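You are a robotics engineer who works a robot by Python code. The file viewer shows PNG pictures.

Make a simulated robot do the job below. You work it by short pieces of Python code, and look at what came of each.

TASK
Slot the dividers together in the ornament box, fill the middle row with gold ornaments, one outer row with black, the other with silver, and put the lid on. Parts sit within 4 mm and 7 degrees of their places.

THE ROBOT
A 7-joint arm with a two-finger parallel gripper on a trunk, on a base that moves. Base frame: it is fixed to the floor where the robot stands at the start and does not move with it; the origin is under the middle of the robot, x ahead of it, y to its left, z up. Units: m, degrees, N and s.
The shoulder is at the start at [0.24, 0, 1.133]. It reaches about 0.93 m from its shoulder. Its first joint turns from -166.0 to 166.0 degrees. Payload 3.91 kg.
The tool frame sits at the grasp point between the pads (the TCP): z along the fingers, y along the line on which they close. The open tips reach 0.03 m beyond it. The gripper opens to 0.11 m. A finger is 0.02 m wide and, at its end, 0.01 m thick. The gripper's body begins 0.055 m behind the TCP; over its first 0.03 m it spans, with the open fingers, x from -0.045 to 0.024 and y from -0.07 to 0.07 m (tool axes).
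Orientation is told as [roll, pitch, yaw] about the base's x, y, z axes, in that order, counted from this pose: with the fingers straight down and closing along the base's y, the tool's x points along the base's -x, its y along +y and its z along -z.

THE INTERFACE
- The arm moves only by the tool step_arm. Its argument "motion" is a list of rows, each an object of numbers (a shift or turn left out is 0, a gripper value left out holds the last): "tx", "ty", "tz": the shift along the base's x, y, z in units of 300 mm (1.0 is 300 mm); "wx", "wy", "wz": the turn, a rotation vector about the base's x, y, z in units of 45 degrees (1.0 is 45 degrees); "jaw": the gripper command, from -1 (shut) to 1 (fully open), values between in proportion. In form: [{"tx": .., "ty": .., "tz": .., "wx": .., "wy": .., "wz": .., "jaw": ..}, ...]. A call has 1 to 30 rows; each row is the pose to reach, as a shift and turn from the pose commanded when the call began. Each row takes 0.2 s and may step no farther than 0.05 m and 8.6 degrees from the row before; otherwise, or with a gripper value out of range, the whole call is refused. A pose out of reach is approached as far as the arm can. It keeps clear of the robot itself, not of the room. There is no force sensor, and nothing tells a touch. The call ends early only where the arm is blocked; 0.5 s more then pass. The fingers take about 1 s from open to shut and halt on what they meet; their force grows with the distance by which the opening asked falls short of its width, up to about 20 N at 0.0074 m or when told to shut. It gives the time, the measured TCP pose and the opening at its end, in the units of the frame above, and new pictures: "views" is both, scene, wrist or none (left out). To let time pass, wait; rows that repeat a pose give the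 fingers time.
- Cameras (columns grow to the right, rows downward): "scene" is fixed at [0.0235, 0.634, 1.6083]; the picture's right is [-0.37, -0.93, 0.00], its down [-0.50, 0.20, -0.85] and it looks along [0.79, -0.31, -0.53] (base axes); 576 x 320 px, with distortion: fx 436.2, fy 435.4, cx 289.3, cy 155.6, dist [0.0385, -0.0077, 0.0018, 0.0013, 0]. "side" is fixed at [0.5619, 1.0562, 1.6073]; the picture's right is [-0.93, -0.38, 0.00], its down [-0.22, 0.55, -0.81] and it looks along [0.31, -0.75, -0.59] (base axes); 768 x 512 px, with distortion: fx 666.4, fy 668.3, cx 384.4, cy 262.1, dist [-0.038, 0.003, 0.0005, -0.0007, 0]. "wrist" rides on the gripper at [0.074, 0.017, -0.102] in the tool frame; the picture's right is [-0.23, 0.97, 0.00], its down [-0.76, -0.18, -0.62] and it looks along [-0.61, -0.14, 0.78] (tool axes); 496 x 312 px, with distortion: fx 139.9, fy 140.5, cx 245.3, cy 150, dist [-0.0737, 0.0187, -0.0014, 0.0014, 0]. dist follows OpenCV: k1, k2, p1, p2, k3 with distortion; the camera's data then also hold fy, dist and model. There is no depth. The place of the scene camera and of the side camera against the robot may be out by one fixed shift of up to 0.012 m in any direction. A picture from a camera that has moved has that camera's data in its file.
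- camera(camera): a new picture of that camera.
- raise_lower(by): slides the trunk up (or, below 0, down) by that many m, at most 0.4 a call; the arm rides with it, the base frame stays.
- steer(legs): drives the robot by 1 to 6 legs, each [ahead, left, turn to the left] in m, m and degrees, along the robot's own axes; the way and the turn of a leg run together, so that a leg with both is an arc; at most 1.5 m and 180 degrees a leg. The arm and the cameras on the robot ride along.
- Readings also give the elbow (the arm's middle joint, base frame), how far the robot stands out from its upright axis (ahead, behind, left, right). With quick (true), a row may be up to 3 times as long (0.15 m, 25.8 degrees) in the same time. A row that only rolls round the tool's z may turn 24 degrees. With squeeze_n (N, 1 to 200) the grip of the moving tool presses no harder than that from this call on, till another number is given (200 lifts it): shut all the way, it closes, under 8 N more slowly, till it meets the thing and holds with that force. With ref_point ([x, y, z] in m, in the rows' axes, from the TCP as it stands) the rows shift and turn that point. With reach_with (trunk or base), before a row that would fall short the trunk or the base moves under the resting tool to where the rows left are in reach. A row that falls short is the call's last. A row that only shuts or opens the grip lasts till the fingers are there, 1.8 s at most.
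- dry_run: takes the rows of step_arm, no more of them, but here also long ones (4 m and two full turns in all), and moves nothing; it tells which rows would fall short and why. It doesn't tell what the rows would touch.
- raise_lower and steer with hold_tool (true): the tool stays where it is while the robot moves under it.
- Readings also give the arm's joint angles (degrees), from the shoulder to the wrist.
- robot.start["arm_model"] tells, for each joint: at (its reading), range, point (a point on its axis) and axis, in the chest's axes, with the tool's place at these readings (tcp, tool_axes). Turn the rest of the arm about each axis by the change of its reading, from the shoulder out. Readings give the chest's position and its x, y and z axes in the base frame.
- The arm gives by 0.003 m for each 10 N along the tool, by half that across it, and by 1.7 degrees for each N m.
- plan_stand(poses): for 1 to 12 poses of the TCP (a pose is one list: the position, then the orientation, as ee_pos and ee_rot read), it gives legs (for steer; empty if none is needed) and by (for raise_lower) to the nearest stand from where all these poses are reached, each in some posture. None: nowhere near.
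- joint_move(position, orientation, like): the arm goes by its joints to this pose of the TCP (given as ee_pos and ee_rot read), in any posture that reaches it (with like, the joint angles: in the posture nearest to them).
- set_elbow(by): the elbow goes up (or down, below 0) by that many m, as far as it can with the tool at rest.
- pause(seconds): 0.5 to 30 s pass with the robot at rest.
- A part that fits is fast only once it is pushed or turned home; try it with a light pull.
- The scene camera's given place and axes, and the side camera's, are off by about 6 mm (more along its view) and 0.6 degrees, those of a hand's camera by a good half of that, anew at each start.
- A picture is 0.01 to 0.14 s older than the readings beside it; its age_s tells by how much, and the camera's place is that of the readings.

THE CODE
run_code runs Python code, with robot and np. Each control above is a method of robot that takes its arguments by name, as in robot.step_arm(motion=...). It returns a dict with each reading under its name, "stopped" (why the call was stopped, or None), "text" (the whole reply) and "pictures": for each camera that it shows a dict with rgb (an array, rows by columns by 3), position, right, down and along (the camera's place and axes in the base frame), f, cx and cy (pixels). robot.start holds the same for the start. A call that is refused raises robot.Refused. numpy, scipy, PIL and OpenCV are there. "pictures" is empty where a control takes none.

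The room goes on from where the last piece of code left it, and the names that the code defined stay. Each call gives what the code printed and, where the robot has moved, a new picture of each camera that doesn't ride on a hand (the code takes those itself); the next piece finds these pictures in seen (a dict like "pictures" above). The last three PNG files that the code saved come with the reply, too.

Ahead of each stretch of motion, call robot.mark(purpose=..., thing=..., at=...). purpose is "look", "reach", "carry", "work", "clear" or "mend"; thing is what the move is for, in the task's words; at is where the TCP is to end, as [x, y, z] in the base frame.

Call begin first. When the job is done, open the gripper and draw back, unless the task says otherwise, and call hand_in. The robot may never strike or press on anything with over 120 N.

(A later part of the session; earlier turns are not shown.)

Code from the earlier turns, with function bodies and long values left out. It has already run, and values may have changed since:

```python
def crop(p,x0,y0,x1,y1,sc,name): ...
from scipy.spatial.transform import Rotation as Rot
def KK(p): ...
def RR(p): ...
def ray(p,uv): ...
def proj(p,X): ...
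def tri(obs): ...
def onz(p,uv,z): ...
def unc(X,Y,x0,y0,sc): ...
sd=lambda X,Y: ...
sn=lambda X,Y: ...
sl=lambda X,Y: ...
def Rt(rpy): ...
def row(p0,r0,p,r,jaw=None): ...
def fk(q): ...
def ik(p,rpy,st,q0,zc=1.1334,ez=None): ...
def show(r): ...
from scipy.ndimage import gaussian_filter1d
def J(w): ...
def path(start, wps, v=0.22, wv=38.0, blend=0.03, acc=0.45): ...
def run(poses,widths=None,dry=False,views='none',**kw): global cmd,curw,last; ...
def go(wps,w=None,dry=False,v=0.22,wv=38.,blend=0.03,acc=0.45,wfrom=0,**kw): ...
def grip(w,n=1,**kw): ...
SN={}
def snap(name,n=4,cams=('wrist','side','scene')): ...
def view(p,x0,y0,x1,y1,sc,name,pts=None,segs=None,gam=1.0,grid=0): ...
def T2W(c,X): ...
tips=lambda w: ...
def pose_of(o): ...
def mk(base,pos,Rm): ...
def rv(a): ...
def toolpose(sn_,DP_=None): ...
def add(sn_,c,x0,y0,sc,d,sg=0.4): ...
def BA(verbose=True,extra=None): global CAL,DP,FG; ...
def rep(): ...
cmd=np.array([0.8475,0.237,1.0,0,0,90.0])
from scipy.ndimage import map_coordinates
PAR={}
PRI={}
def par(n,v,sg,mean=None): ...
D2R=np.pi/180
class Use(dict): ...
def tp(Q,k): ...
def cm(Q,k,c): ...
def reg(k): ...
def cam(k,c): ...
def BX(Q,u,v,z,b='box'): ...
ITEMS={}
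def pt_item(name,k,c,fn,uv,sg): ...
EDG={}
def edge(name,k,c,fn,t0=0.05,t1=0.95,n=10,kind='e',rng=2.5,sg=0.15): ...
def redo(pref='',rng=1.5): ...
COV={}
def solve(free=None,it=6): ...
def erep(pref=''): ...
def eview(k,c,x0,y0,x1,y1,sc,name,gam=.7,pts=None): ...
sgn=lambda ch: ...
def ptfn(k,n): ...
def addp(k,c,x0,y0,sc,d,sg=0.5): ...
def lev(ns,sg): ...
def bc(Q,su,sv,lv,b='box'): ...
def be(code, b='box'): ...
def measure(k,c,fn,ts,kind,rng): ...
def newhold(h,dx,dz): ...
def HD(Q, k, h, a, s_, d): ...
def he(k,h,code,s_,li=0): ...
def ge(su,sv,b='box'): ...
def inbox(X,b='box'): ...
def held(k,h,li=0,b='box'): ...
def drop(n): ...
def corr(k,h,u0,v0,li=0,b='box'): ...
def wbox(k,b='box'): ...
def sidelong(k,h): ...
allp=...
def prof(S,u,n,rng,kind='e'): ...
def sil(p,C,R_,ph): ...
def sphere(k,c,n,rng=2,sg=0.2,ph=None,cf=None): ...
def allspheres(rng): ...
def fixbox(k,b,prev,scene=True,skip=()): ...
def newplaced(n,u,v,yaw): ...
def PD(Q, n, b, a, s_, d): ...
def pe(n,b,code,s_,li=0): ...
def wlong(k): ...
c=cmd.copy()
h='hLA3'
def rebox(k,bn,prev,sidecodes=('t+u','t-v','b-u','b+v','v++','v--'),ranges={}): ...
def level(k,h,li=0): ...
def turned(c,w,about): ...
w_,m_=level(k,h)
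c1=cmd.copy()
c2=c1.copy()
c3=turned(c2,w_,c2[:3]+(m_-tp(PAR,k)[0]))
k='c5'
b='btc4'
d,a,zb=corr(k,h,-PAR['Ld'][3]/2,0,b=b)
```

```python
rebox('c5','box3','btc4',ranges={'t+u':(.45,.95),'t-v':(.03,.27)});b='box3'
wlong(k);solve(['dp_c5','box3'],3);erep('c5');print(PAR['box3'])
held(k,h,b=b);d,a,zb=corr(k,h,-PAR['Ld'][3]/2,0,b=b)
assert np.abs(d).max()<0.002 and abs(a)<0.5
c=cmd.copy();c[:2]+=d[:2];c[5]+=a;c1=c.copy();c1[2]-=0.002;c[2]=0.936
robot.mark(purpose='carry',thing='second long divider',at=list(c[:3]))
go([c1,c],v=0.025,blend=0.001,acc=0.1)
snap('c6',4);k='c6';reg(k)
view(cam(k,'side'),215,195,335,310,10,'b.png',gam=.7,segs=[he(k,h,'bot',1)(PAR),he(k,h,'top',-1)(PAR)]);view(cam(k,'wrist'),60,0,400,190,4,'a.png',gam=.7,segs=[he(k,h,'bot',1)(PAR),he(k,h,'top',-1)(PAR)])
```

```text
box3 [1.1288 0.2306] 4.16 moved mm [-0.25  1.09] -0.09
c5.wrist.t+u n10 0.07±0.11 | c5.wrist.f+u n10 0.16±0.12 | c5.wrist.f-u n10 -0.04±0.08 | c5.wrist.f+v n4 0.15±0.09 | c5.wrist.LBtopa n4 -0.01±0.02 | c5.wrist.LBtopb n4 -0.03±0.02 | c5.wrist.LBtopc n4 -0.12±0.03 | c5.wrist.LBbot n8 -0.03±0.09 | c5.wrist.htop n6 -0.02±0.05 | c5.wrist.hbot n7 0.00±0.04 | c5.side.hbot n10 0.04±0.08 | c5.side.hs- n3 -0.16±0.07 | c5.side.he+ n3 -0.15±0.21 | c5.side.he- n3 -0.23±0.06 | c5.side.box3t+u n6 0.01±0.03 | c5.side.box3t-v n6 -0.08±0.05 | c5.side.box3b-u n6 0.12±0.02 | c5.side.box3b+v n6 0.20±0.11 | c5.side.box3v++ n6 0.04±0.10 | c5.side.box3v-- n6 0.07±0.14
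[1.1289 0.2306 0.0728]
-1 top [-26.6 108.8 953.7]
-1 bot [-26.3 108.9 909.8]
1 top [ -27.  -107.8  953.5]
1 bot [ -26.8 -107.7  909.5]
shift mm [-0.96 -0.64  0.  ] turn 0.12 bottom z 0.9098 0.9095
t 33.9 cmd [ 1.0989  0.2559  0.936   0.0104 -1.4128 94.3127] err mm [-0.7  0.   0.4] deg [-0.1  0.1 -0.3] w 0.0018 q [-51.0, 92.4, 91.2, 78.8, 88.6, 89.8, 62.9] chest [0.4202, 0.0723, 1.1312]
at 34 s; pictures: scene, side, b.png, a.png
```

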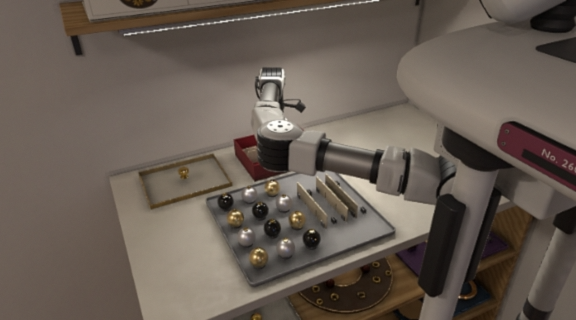

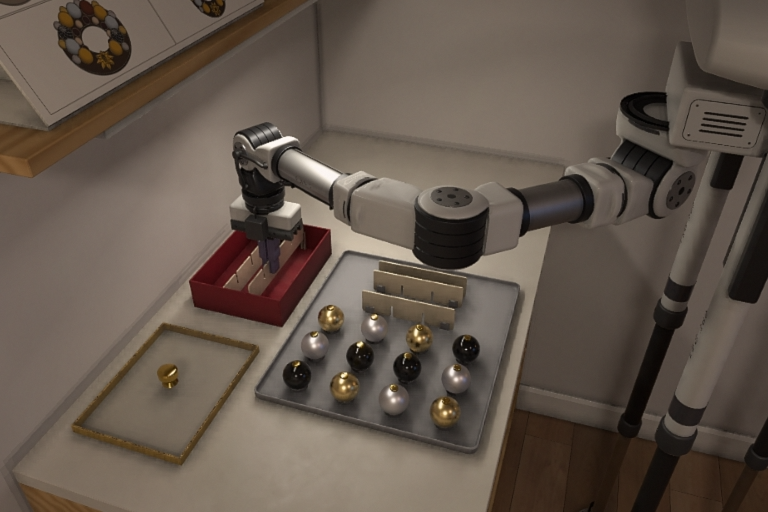

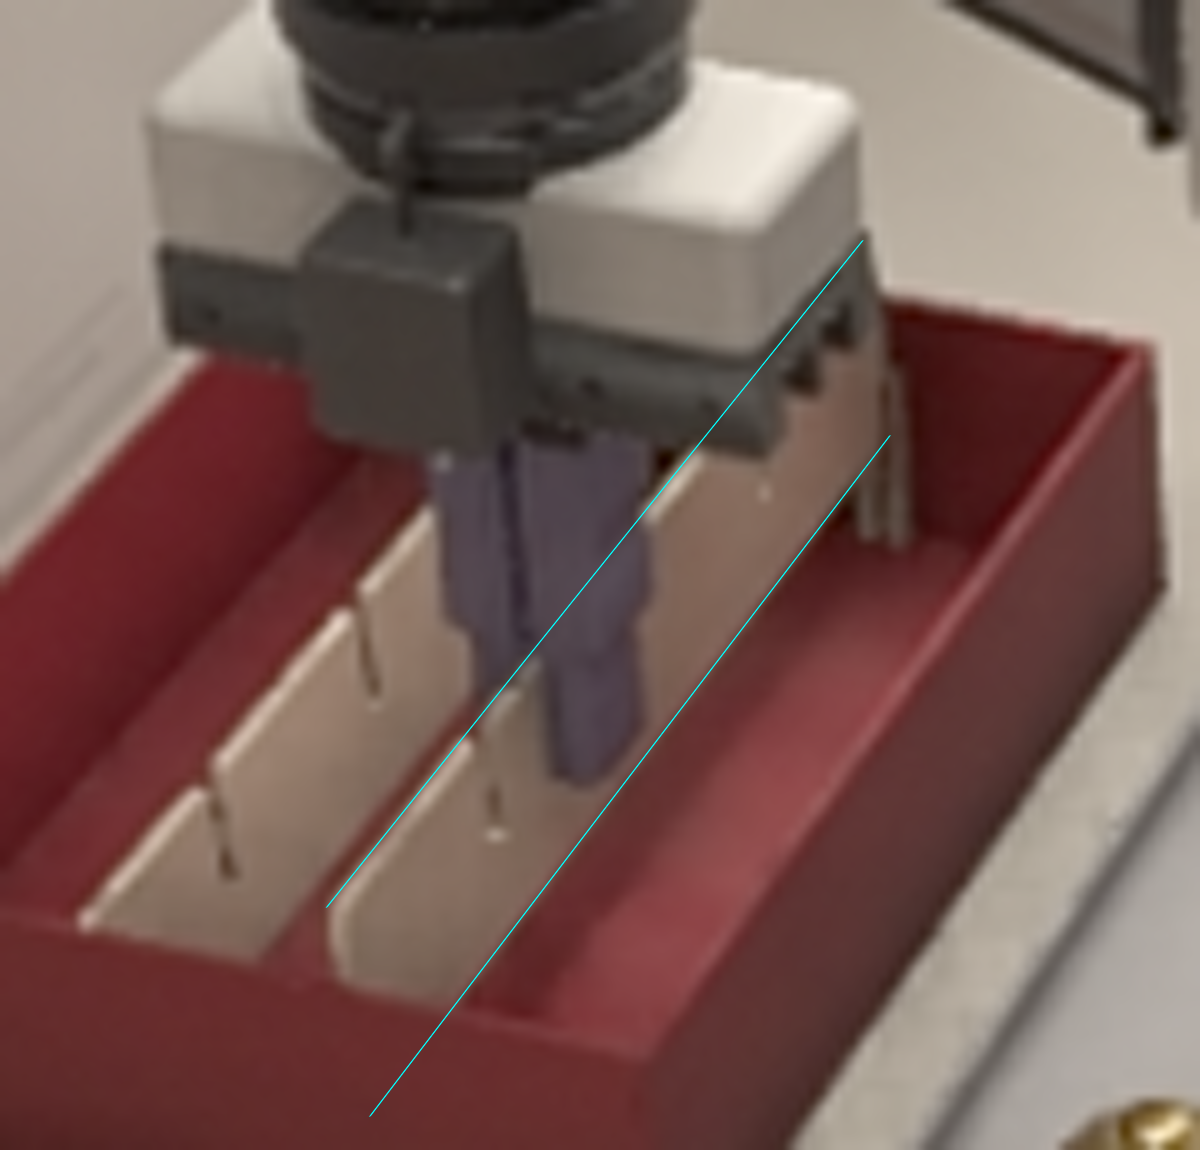

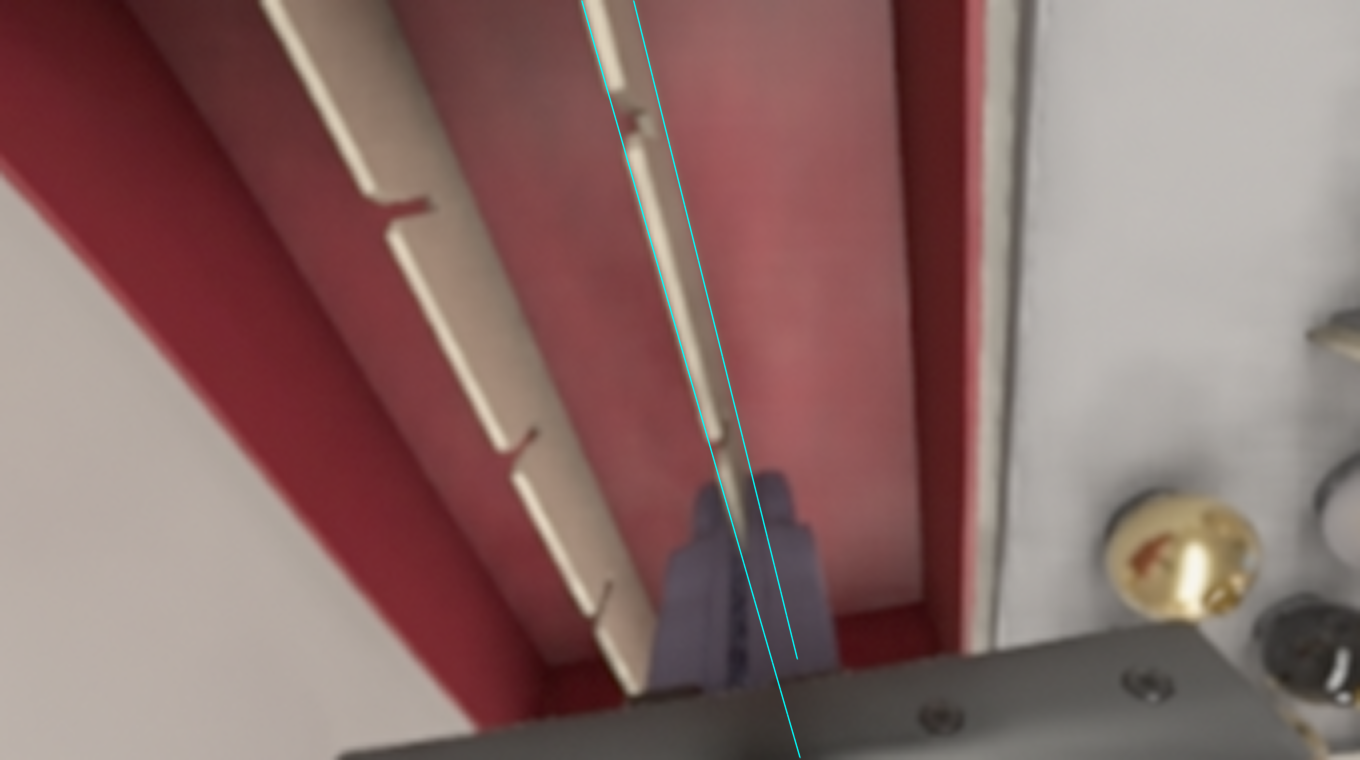

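```python
c=cmd.copy();c[2]=0.9115
robot.mark(purpose='carry',thing='second long divider',at=list(c[:3]))
go([c],v=0.03,acc=0.1)
def sgrasp(n):
    A_,B_=PAR['p_%s+'%n],PAR['p_%s-'%n];ax=A_-B_;return (A_+B_)/2,180+np.degrees(np.arctan2(ax[1],ax[0]))
g,yw=sgrasp('S1');print(g,yw)
wp=[[c[0],c[1],0.99,c[5]],[g[0],g[1],0.995,yw],[g[0],g[1],0.96,yw]]
t=go(wp,dry=True,blend=0.03);print(t)
if t.startswith('every'):
    robot.mark(purpose='clear',thing='second long divider',at=[c[0],c[1],0.99])
    grip(0.018)
    robot.mark(purpose='reach',thing='first short divider',at=[g[0],g[1],0.96])
    r=go(wp,blend=0.03)
    snap('d1',6);k='d1'
    view(cam(k,'wrist'),0,0,496,220,3,'a.png',pts=allp(),gam=.7);view(cam(k,'side'),175,200,345,335,8,'b.png',gam=.7)
```

```text
t 35.3 cmd [ 1.0989  0.2559  0.9115  0.0104 -1.4128 94.3127] err mm [-0.6 -0.5  3. ] deg [-0.1  0.  -0.2] w 0.0018 q [-50.9, 90.8, 92.7, 78.8, 90.0, 88.0, 62.8] chest [0.4203, 0.0723, 1.1312]
[0.8469 0.2418 0.9065] 184.46916477891222
every row is in reach
t 36.1 cmd [ 1.0989  0.2559  0.9115  0.0104 -1.4128 94.3127] err mm [-0.2 -1.1  2.5] deg [-0.1  0.  -0.3] w 0.0177 q [-50.9, 90.7, 92.7, 78.6, 90.0, 88.0, 63.0] chest [0.4203, 0.0723, 1.1312]
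t 40.0 cmd [  0.8469   0.2418   0.96     0.       0.     184.4692] err mm [-0.4 -1.2  2.3] deg [-0.2 -0.1 -0.4] w 0.0177 q [-87.3, 99.6, 87.8, 131.0, 81.4, 85.6, -43.0] chest [0.4224, 0.0729, 1.1305]
at 40 s; pictures: scene, side, a.png, b.png
```

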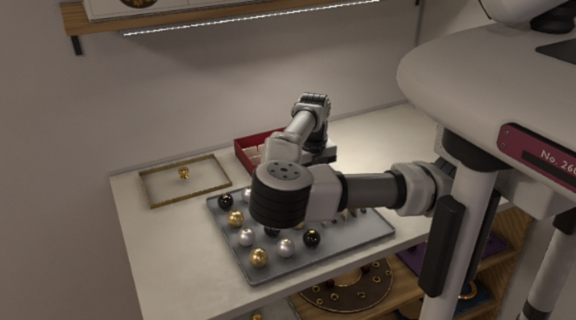

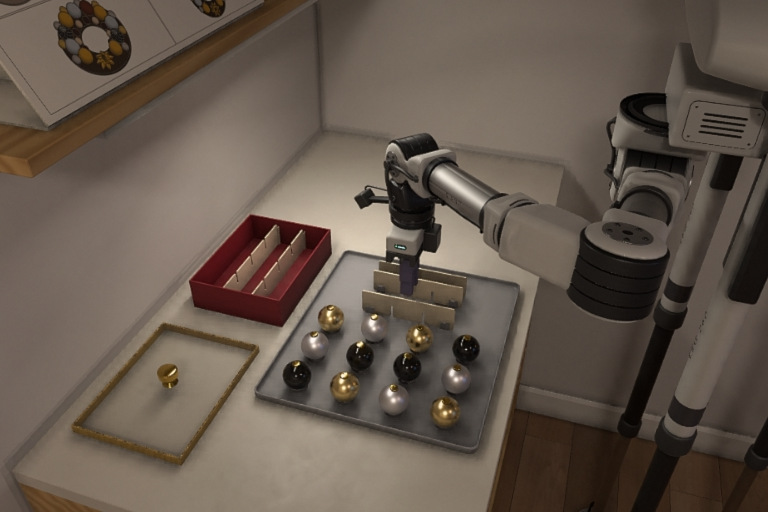

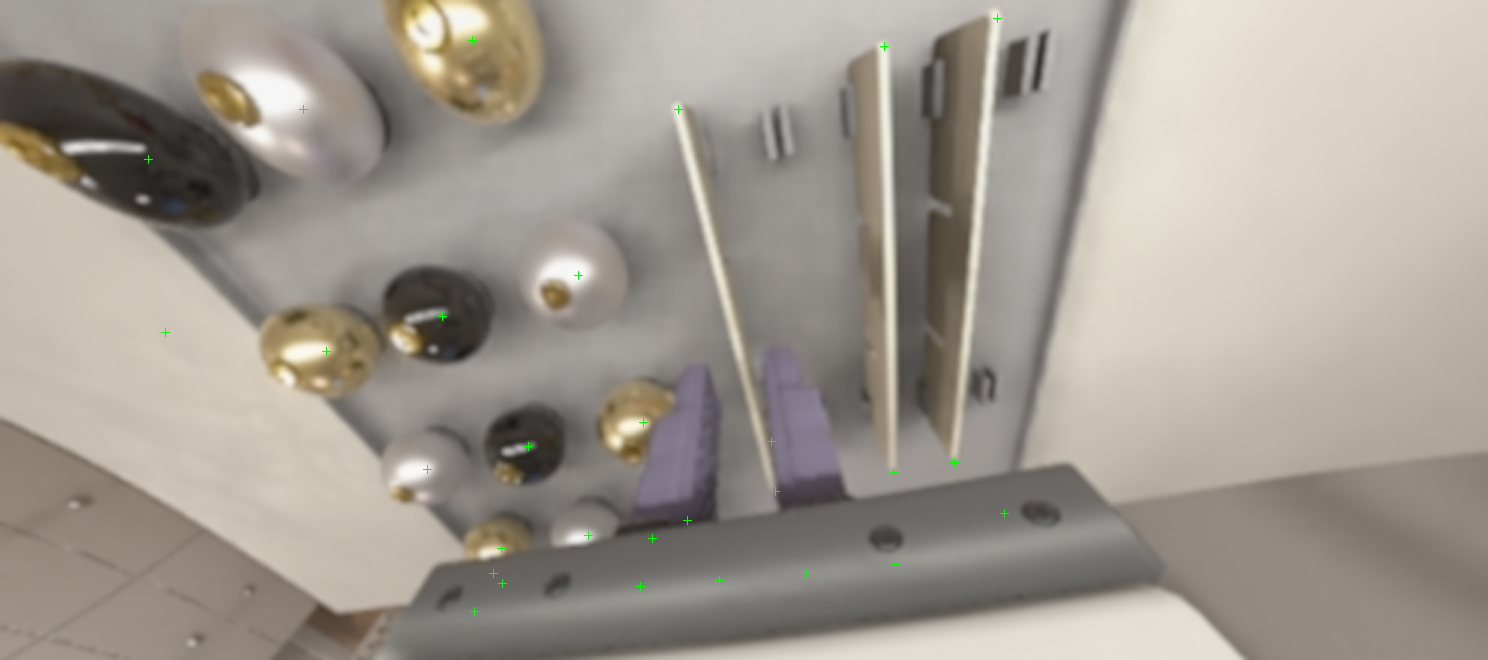

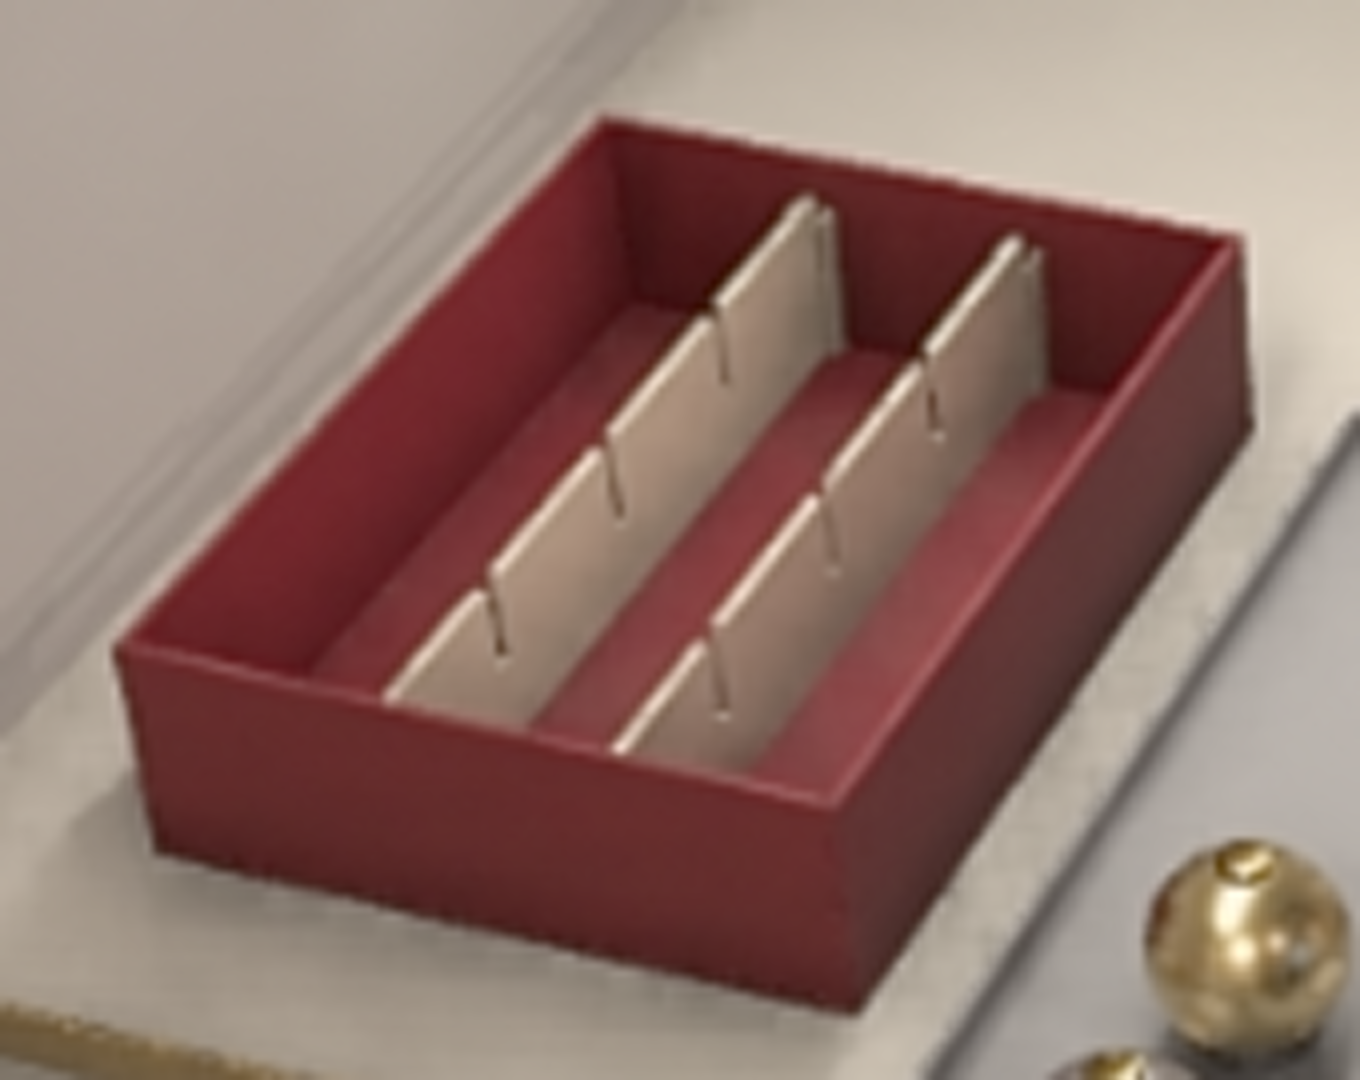

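```python
k='d1';reg(k)
for n in list(EDG):
    if n[:2] in('c3','c4','c5'):drop(n)
for n in list(ITEMS):
    if n[:2] in('c3','c4','c5'):drop(n)
addp(k,'wrist',0,0,3,{'S1+':(680,105),'S2+':(884,42),'S3+':(995,11),'S2-':(892,470),'S3-':(955,461),'S1-':(775,490)},.6)
for n in('S1','S2','S3'): edge(n,k,'wrist',lambda Q,n=n:(Q['p_%s+'%n],Q['p_%s-'%n]),.05,.9,10,kind='r',sg=.3)
for n in('s2','k2','g2','k3','s3'): sphere(k,'wrist',n,2.5,sg=.3)
rebox(k,'box4','box3');b='box4'
def sideplaced(k,n,b,segs,slots=(-1,0,1),bot=None):
    for i,(t0,t1) in enumerate(segs): edge(n+'top%d'%i,k,'side',pe(n,b,'top',-1),t0,t1,4,kind='g')
    if bot: edge(n+'bot',k,'side',pe(n,b,'bot',1),*bot,8,kind='g',sg=.25)
    for m in slots: edge(n+'s%d'%m,k,'side',pe(n,b,'s%d'%m,.5),.15,.42,3,kind='v',sg=.25)
newplaced('pLB2',0.0275,0,90*D2R);newplaced('pLA',-0.0275,0,90*D2R)
sideplaced(k,'pLB2',b,((.03,.2),(.3,.45),(.55,.7)),bot=(.06,.6));sideplaced(k,'pLA',b,((.03,.2),(.3,.45),(.55,.7)),bot=(.06,.6))
ITEMS['flo']=lambda Q:np.array([(Q[n][2]-Q['Ld'][1]-Q['boxd'][5])/.0005 for n in('pLB2','pLA','pLB')]+[Q[n][4]/.001 for n in('pLB2','pLA','pLB')])
ITEMS['sl']=lambda Q:np.array([(np.linalg.norm(Q['p_%s+'%n]-Q['p_%s-'%n])-Q['Ld'][4])/.0005 for n in('S1','S2','S3')])
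solve(it=2);redo('d1');solve(it=2);erep('d1')
for n in('box4','boxd','wrist','dp_d1','Ld','pLB2','pLA'):print(n,PAR[n],COV[n])
t,Rm=tp(PAR,k)
for n in('S1','S2','S3'):print(n,*sgrasp(n),Rm.T@(PAR['p_%s+'%n]-t),Rm.T@(PAR['p_%s-'%n]-t))
eview(k,'wrist',200,0,360,170,7,'a.png',pts=allp())
```

```text
box4 [1.1288 0.2305] 4.13 moved mm [-0.11 -0.05] -0.04
d1.wrist.S1 n10 -0.11±0.08 | d1.wrist.S2 n10 0.06±0.23 | d1.wrist.S3 n10 -0.04±0.15 | d1.side.box4t+u n6 -0.07±0.04 | d1.side.box4t-v n6 -0.03±0.07 | d1.side.box4b-u n6 0.04±0.03 | d1.side.box4b+v n6 0.10±0.10 | d1.side.box4v++ n6 0.02±0.07 | d1.side.box4v-- n6 0.02±0.13 | d1.side.pLB2top0 n4 -0.04±0.09 | d1.side.pLB2top1 n4 0.01±0.01 | d1.side.pLB2top2 n4 0.04±0.02 | d1.side.pLB2bot n8 -0.02±0.04 | d1.side.pLB2s-1 n3 0.08±0.09 | d1.side.pLB2s0 n3 0.04±0.13 | d1.side.pLB2s1 n3 -0.09±0.12 | d1.side.pLAtop0 n4 -0.01±0.04 | d1.side.pLAtop1 n4 0.04±0.02 | d1.side.pLAtop2 n4 0.01±0.02 | d1.side.pLAbot n8 -0.06±0.12 | d1.side.pLAs-1 n3 -0.08±0.21 | d1.side.pLAs0 n3 0.13±0.27 | d1.side.pLAs1 n3 -0.09±0.20
box4 [1.1285 0.2309 0.0723] [0.0004 0.0005 0.0026]
boxd [0.1691 0.2244 0.9161 0.859  0.0024 0.8635] [0.0003 0.0005 0.0009 0.0009 0.0002 0.001 ]
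wrist [-0.0019 -0.0012  0.0001  0.0029 -0.0007  0.0022] [0.0004 0.0002 0.0009 0.0012 0.0018 0.0017]
dp_d1 [-0.0003 -0.0005 -0.0002  0.0007  0.0009  0.0009] [0.0005 0.0005 0.0004 0.0018 0.002  0.0014]
Ld [0.2166 0.0439 0.0027 0.0552 0.161 ] [0.0006 0.0003 0.0002 0.0002 0.0005]
pLB2 [ 0.027  -0.0003  0.9074  0.0018  0.0001  1.5729] [0.0004 0.0008 0.001  0.0095 0.001  0.0031]
pLA [-0.0278  0.0012  0.9074 -0.0011  0.      1.5721] [0.0004 0.0008 0.001  0.0092 0.001  0.003 ]
S1 [0.8471 0.2418 0.9064] 184.28633809424207 [ 0.0812 -0.0008  0.0543] [-0.0795 -0.0008  0.0542]
S2 [0.8517 0.1819 0.9063] 184.24864138820374 [0.0815 0.0593 0.054 ] [-0.0796  0.0593  0.0543]
S3 [0.8534 0.152  0.9062] 184.28776982657342 [0.0811 0.0891 0.0541] [-0.08    0.0892  0.0542]
at 40 s; pictures: a.png
```

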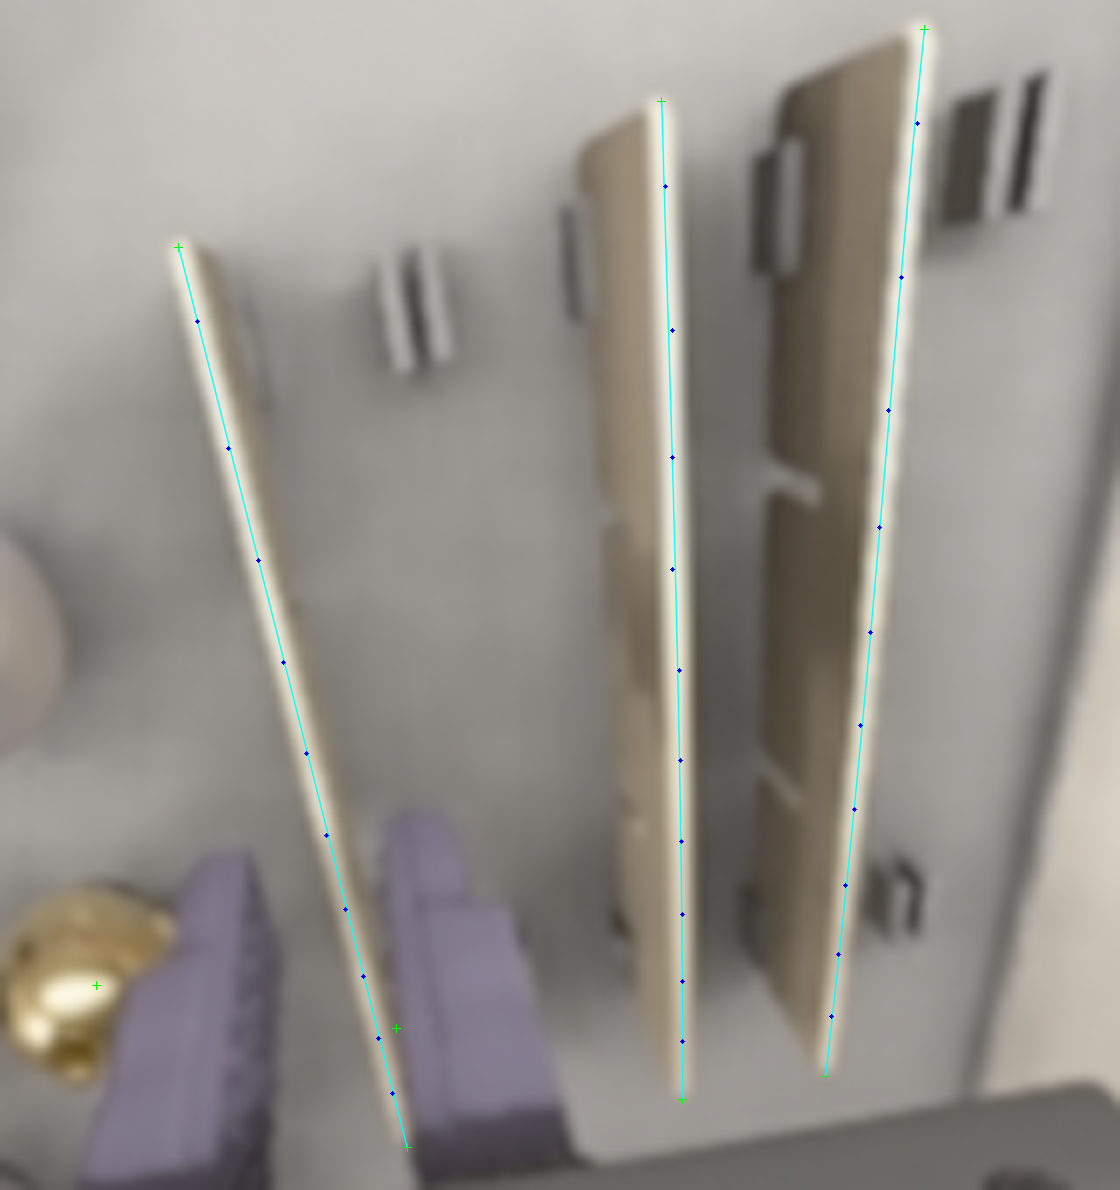

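```python
g=cmd[:3]+Rm@[0.0008,-0.0008,0];yw=cmd[5]
robot.mark(purpose='reach',thing='first short divider',at=[g[0],g[1],0.9115])
go([[g[0],g[1],0.948,yw],[g[0],g[1],0.9115,yw]],v=0.1,blend=0.004,acc=0.3)
r=grip(0.0)
newhold('hS1',0.0,0.0065)
tg_=BX(PAR,-0.0004,-PAR['Ld'][3]+0.0005,0.975,b);yb=180+np.degrees(PAR[b][2])+0.3
wp=[[g[0],g[1],0.995,yw],[tg_[0],tg_[1],0.995,yb],[tg_[0],tg_[1],0.975,yb]]
t=go(wp,dry=True,blend=0.02);print(t)
if t.startswith('every') and 0.001<r['gripper_width']<0.004:
    robot.mark(purpose='carry',thing='first short divider',at=list(tg_))
    go(wp,blend=0.02)
    snap('d2',6);k='d2';reg(k);h='hS1'
    sg_=[he(k,h,a,b_,4)(PAR) for a,b_ in(('top',1),('bot',-1),('e-',-1),('e+',1))]
    view(cam(k,'wrist'),60,0,400,190,4,'a.png',segs=sg_,gam=.7);view(cam(k,'side'),215,175,345,300,9,'b.png',segs=sg_,gam=.7);view(cam(k,'scene'),235,105,335,175,12,'c.png',segs=sg_,gam=.7)
```

```text
t 41.4 cmd [  0.8476   0.2426   0.9115   0.       0.     184.4692] err mm [-0.9  0.2  0.7] deg [-0.2  0.  -0.4] w 0.0177 q [-86.4, 95.4, 95.0, 130.8, 89.4, 82.9, -43.5] chest [0.4221, 0.0736, 1.1337]
t 42.4 cmd [  0.8476   0.2426   0.9115   0.       0.     184.4692] err mm [-0.  -1.1  1.3] deg [-0.1  0.  -0.4] w 0.002 q [-86.4, 95.3, 95.0, 130.9, 89.3, 82.9, -43.5] chest [0.4221, 0.0735, 1.1337]
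every row is in reach
t 45.3 cmd [  1.1321   0.1762   0.975    0.       0.     184.4407] err mm [ 0.8 -1.7  1.2] deg [-0.2  0.  -0.3] w 0.002 q [-40.5, 97.8, 93.1, 73.1, 81.9, 89.5, -31.7] chest [0.422, 0.0736, 1.1335]
at 45 s; pictures: scene, side, a.png, b.png, c.png
```

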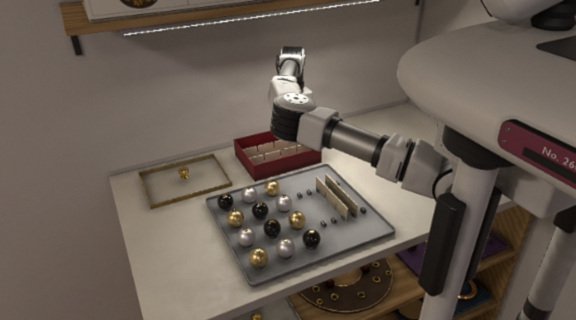

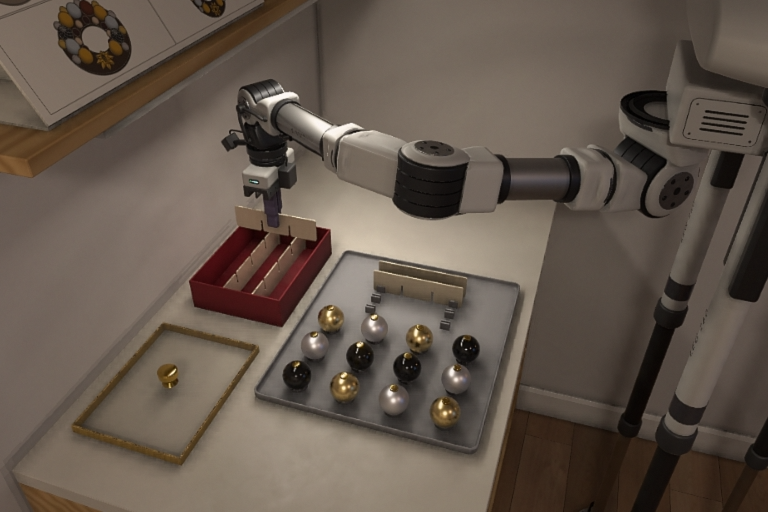

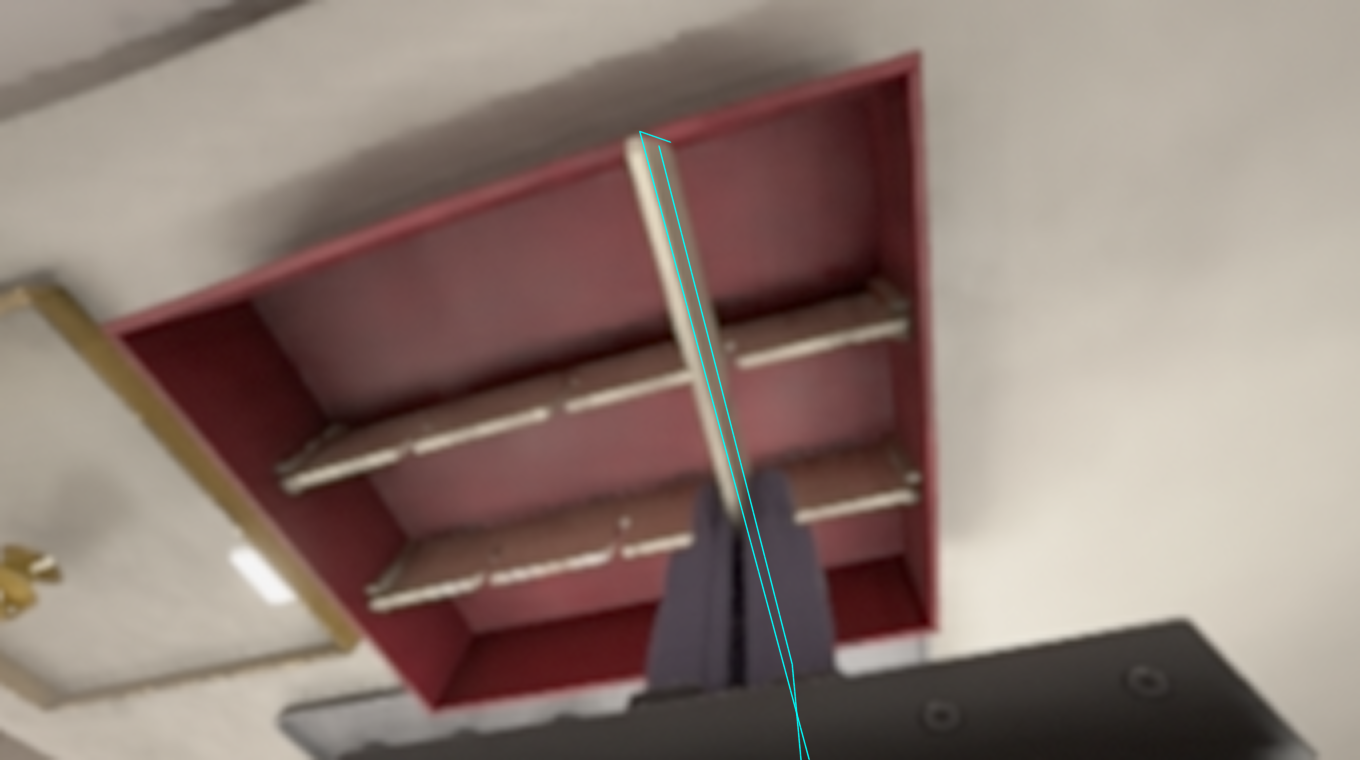

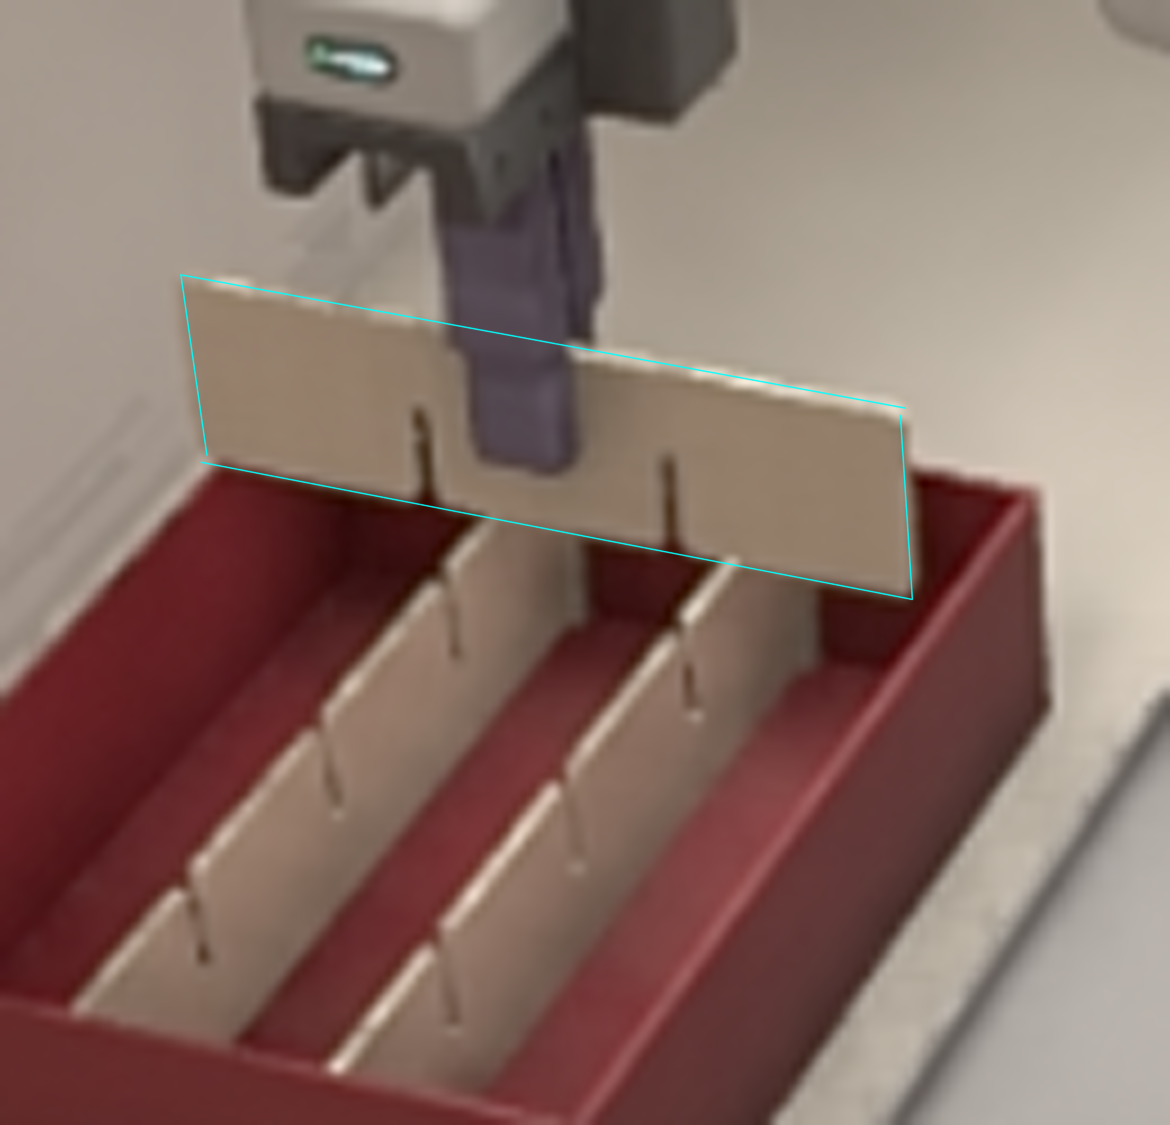

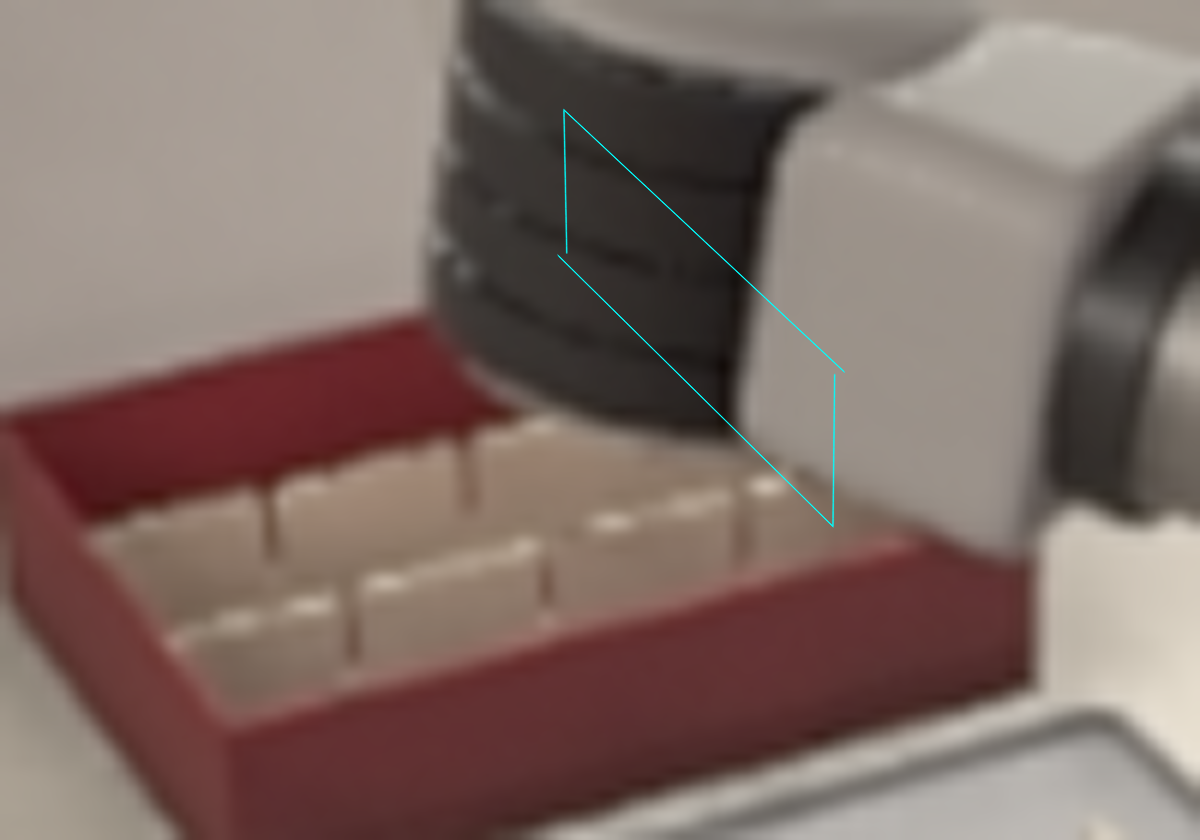

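```python
def gap(k,n,b,m,sg=0.5):
    p=cam(k,'wrist');S=SN[k]['wrist'];aa=m*PAR['Ld'][3]+np.linspace(-.011,.011,111)
    U=proj(p,np.array([PD(PAR,n,b,a,0,0) for a in aa]))
    g=np.max([map_coordinates(S['f32'][...,1],[U[:,1]+o,U[:,0]],order=3) for o in(-.5,0,.5)],0);g=gaussian_filter1d(g,2);dg=np.gradient(g)
    i,j=np.argmin(dg[5:55])+5,np.argmax(dg[55:-5])+55;a0=(aa[i]+aa[j])/2
    uv=proj(p,PD(PAR,n,b,a0,0,0));tn=U[-1]-U[0];tn/=np.linalg.norm(tn)
    ITEMS[f'{k}.gap{n}{m}']=lambda Q:np.array([(proj(cm(Q,k,'wrist'),PD(Q,n,b,m*Q['Ld'][3],0,0))-uv)@tn/sg])
    return round((a0-m*PAR['Ld'][3])*1000,1),round((aa[j]-aa[i])*1000,1)
def hs(k,h,m): return lambda Q:(HD(Q,k,h,m*Q['Ld'][3]/2,-.3,0),HD(Q,k,h,m*Q['Ld'][3]/2,-.3,Q['Ld'][1]))
def shortfit(k,h,b,vv,nB,nA,low=False):
    # vv: the divider's place along the box, to leave out what it hides
    L=PAR['boxd'][1];t=(vv+L/2)/L
    if t>.3: edge('t+u1',k,'wrist',be('t+u',b),.04,t-.14,5,kind='g')
    else: edge('t+u1',k,'wrist',be('t+u',b),.03,t-.12,3,kind='g')
    edge('t+u2',k,'wrist',be('t+u',b),t+.1,min(t+.6,.96),5,kind='g')
    edge('t+v',k,'wrist',be('t+v',b),.3,.95,6,kind='g');edge('t-v',k,'wrist',be('t-v',b),.3,.95,6,kind='g')
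    for n in(nB,nA):
        for i,(t0,t1) in enumerate(((.05,.2),(.3,.45),(.55,.7),(.8,.95))):
            if abs((t0+t1)/2-t)<.2:
                if n==nA:continue
                t0,t1=((t0,t0+.07) if t0<t else(t1-.09,t1))
            edge(n+'r%d'%i,k,'wrist',pe(n,b,'top',0),t0,t1,3,kind='r',sg=.35)
    edge('htop',k,'wrist',he(k,h,'top',-1,4),.68,.96,6,kind='g');edge('hbot',k,'wrist',he(k,h,'bot',1,4),.73,.96,6,kind='g',sg=.25)
    edge('hbot',k,'side',he(k,h,'bot',-1,4),.72,.95,4,kind='g');edge('hbot2',k,'side',he(k,h,'bot',-1,4),.05 if not low else .12,.2,3,kind='g')
    edge('he-',k,'side',he(k,h,'e-',1,4),.5 if not low else .3,.85 if not low else .7,3,kind='g');edge('he+',k,'side',he(k,h,'e+',-1,4),.15,.85 if not low else .5,4,sg=.3)
    for m in(-1,1): edge('hs%d'%m,k,'side',hs(k,h,m),.6,.85,3,kind='v',sg=.2)
    edge('hr',k,'side',he(k,h,'top',0,4),.05,.4,4,kind='r',sg=.3)
shortfit(k,h,b,-.055,'pLB2','pLA')
for n,ms in(('pLB2',(0,1)),('pLA',(-1,0,1))):
    for m in ms: edge(n+'s%d'%m,k,'scene',pe(n,b,'s%d'%m,0),.12,.4,3,kind='v',sg=.2)
for cd,rg in(('t+u',(.6,.95)),('b-u',(.1,.9)),('b+v',(.05,.95)),('v++',(.15,.85))): edge(cd,k,'scene',be(cd,b),*rg,6,sg=.15 if cd[0]!='b' else .25)
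pt_item('d2end',k,'wrist',lambda Q:HD(Q,'d2','hS1',Q['Ld'][4]/2,0,0),unc(634,141,60,0,4),.6)
solve(it=2);redo('d2');print([gap(k,n,b,m) for n in('pLB2','pLA') for m in(0,1)]);solve(it=2);erep('d2')
for n in('box4','boxd','wrist','dp_d2','Ld','pLB2','pLA','hS1'):print(n,PAR[n],COV[n])
held(k,h,4,b)
eview(k,'wrist',60,0,330,190,5,'a.png');eview(k,'side',215,175,345,300,9,'b.png')
```

```text
[(np.float64(0.5), np.float64(7.0)), (np.float64(0.8), np.float64(7.2)), (np.float64(0.9), np.float64(6.2)), (np.float64(-0.9), np.float64(4.2))]
d2.wrist.t+u1 n3 -0.16±0.22 | d2.wrist.t+u2 n5 0.11±0.58 | d2.wrist.t+v n6 -0.04±0.05 | d2.wrist.t-v n6 0.03±0.17 | d2.wrist.pLB2r0 n3 0.04±0.04 | d2.wrist.pLB2r1 n3 -0.03±0.03 | d2.wrist.pLB2r2 n3 -0.03±0.01 | d2.wrist.pLB2r3 n3 -0.05±0.05 | d2.wrist.pLAr2 n3 0.11±0.03 | d2.wrist.pLAr3 n3 0.03±0.02 | d2.wrist.htop n6 0.03±0.10 | d2.wrist.hbot n6 0.02±0.24 | d2.side.hbot n4 0.00±0.04 | d2.side.hbot2 n3 -0.02±0.08 | d2.side.he- n3 0.03±0.05 | d2.side.he+ n4 0.02±0.10 | d2.side.hs-1 n3 -0.06±0.12 | d2.side.hs1 n3 -0.02±0.05 | d2.side.hr n4 0.08±0.12 | d2.scene.pLB2s0 n3 0.29±0.15 | d2.scene.pLB2s1 n3 -0.11±0.02 | d2.scene.pLAs-1 n3 0.20±0.02 | d2.scene.pLAs0 n3 -0.15±0.01 | d2.scene.pLAs1 n3 0.11±0.07 | d2.scene.t+u n6 -0.05±0.05 | d2.scene.b-u n6 -0.17±0.08 | d2.scene.b+v n6 -0.06±0.02 | d2.scene.v++ n6 0.02±0.13
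box4 [1.1285 0.2305 0.0721] [0.0004 0.0004 0.002 ]
boxd [0.1691 0.2242 0.916  0.8591 0.0024 0.8636] [0.0003 0.0004 0.0008 0.0009 0.0002 0.0009]
wrist [-0.0018 -0.001   0.0001  0.0033 -0.0007  0.0024] [0.0004 0.0002 0.0008 0.0012 0.0016 0.0016]
dp_d2 [ 0.0004  0.0002  0.0006  0.0014  0.     -0.0007] [0.0005 0.0005 0.0004 0.0019 0.0019 0.0014]
Ld [0.2166 0.0439 0.0026 0.0553 0.1611] [0.0006 0.0003 0.0002 0.0002 0.0004]
pLB2 [ 0.0269 -0.0001  0.9075  0.0031  0.0002  1.5717] [0.0002 0.0003 0.0009 0.0089 0.001  0.0019]
pLA [-0.0278  0.0009  0.9073 -0.0027  0.      1.5719] [0.0002 0.0003 0.0009 0.0087 0.001  0.0025]
hS1 [-0.0009 -0.0002  0.0063  0.0008  0.0006  0.0011] [0.0004 0.0002 0.0009 0.0045 0.0037 0.0027]
-1 top [-81.1 -54.7 969.8]
-1 bot [-81.1 -54.5 925.8]
1 top [ 79.9 -54.8 969.9]
1 bot [ 79.9 -54.6 925.9]
at 45 s; pictures: a.png, b.png
```

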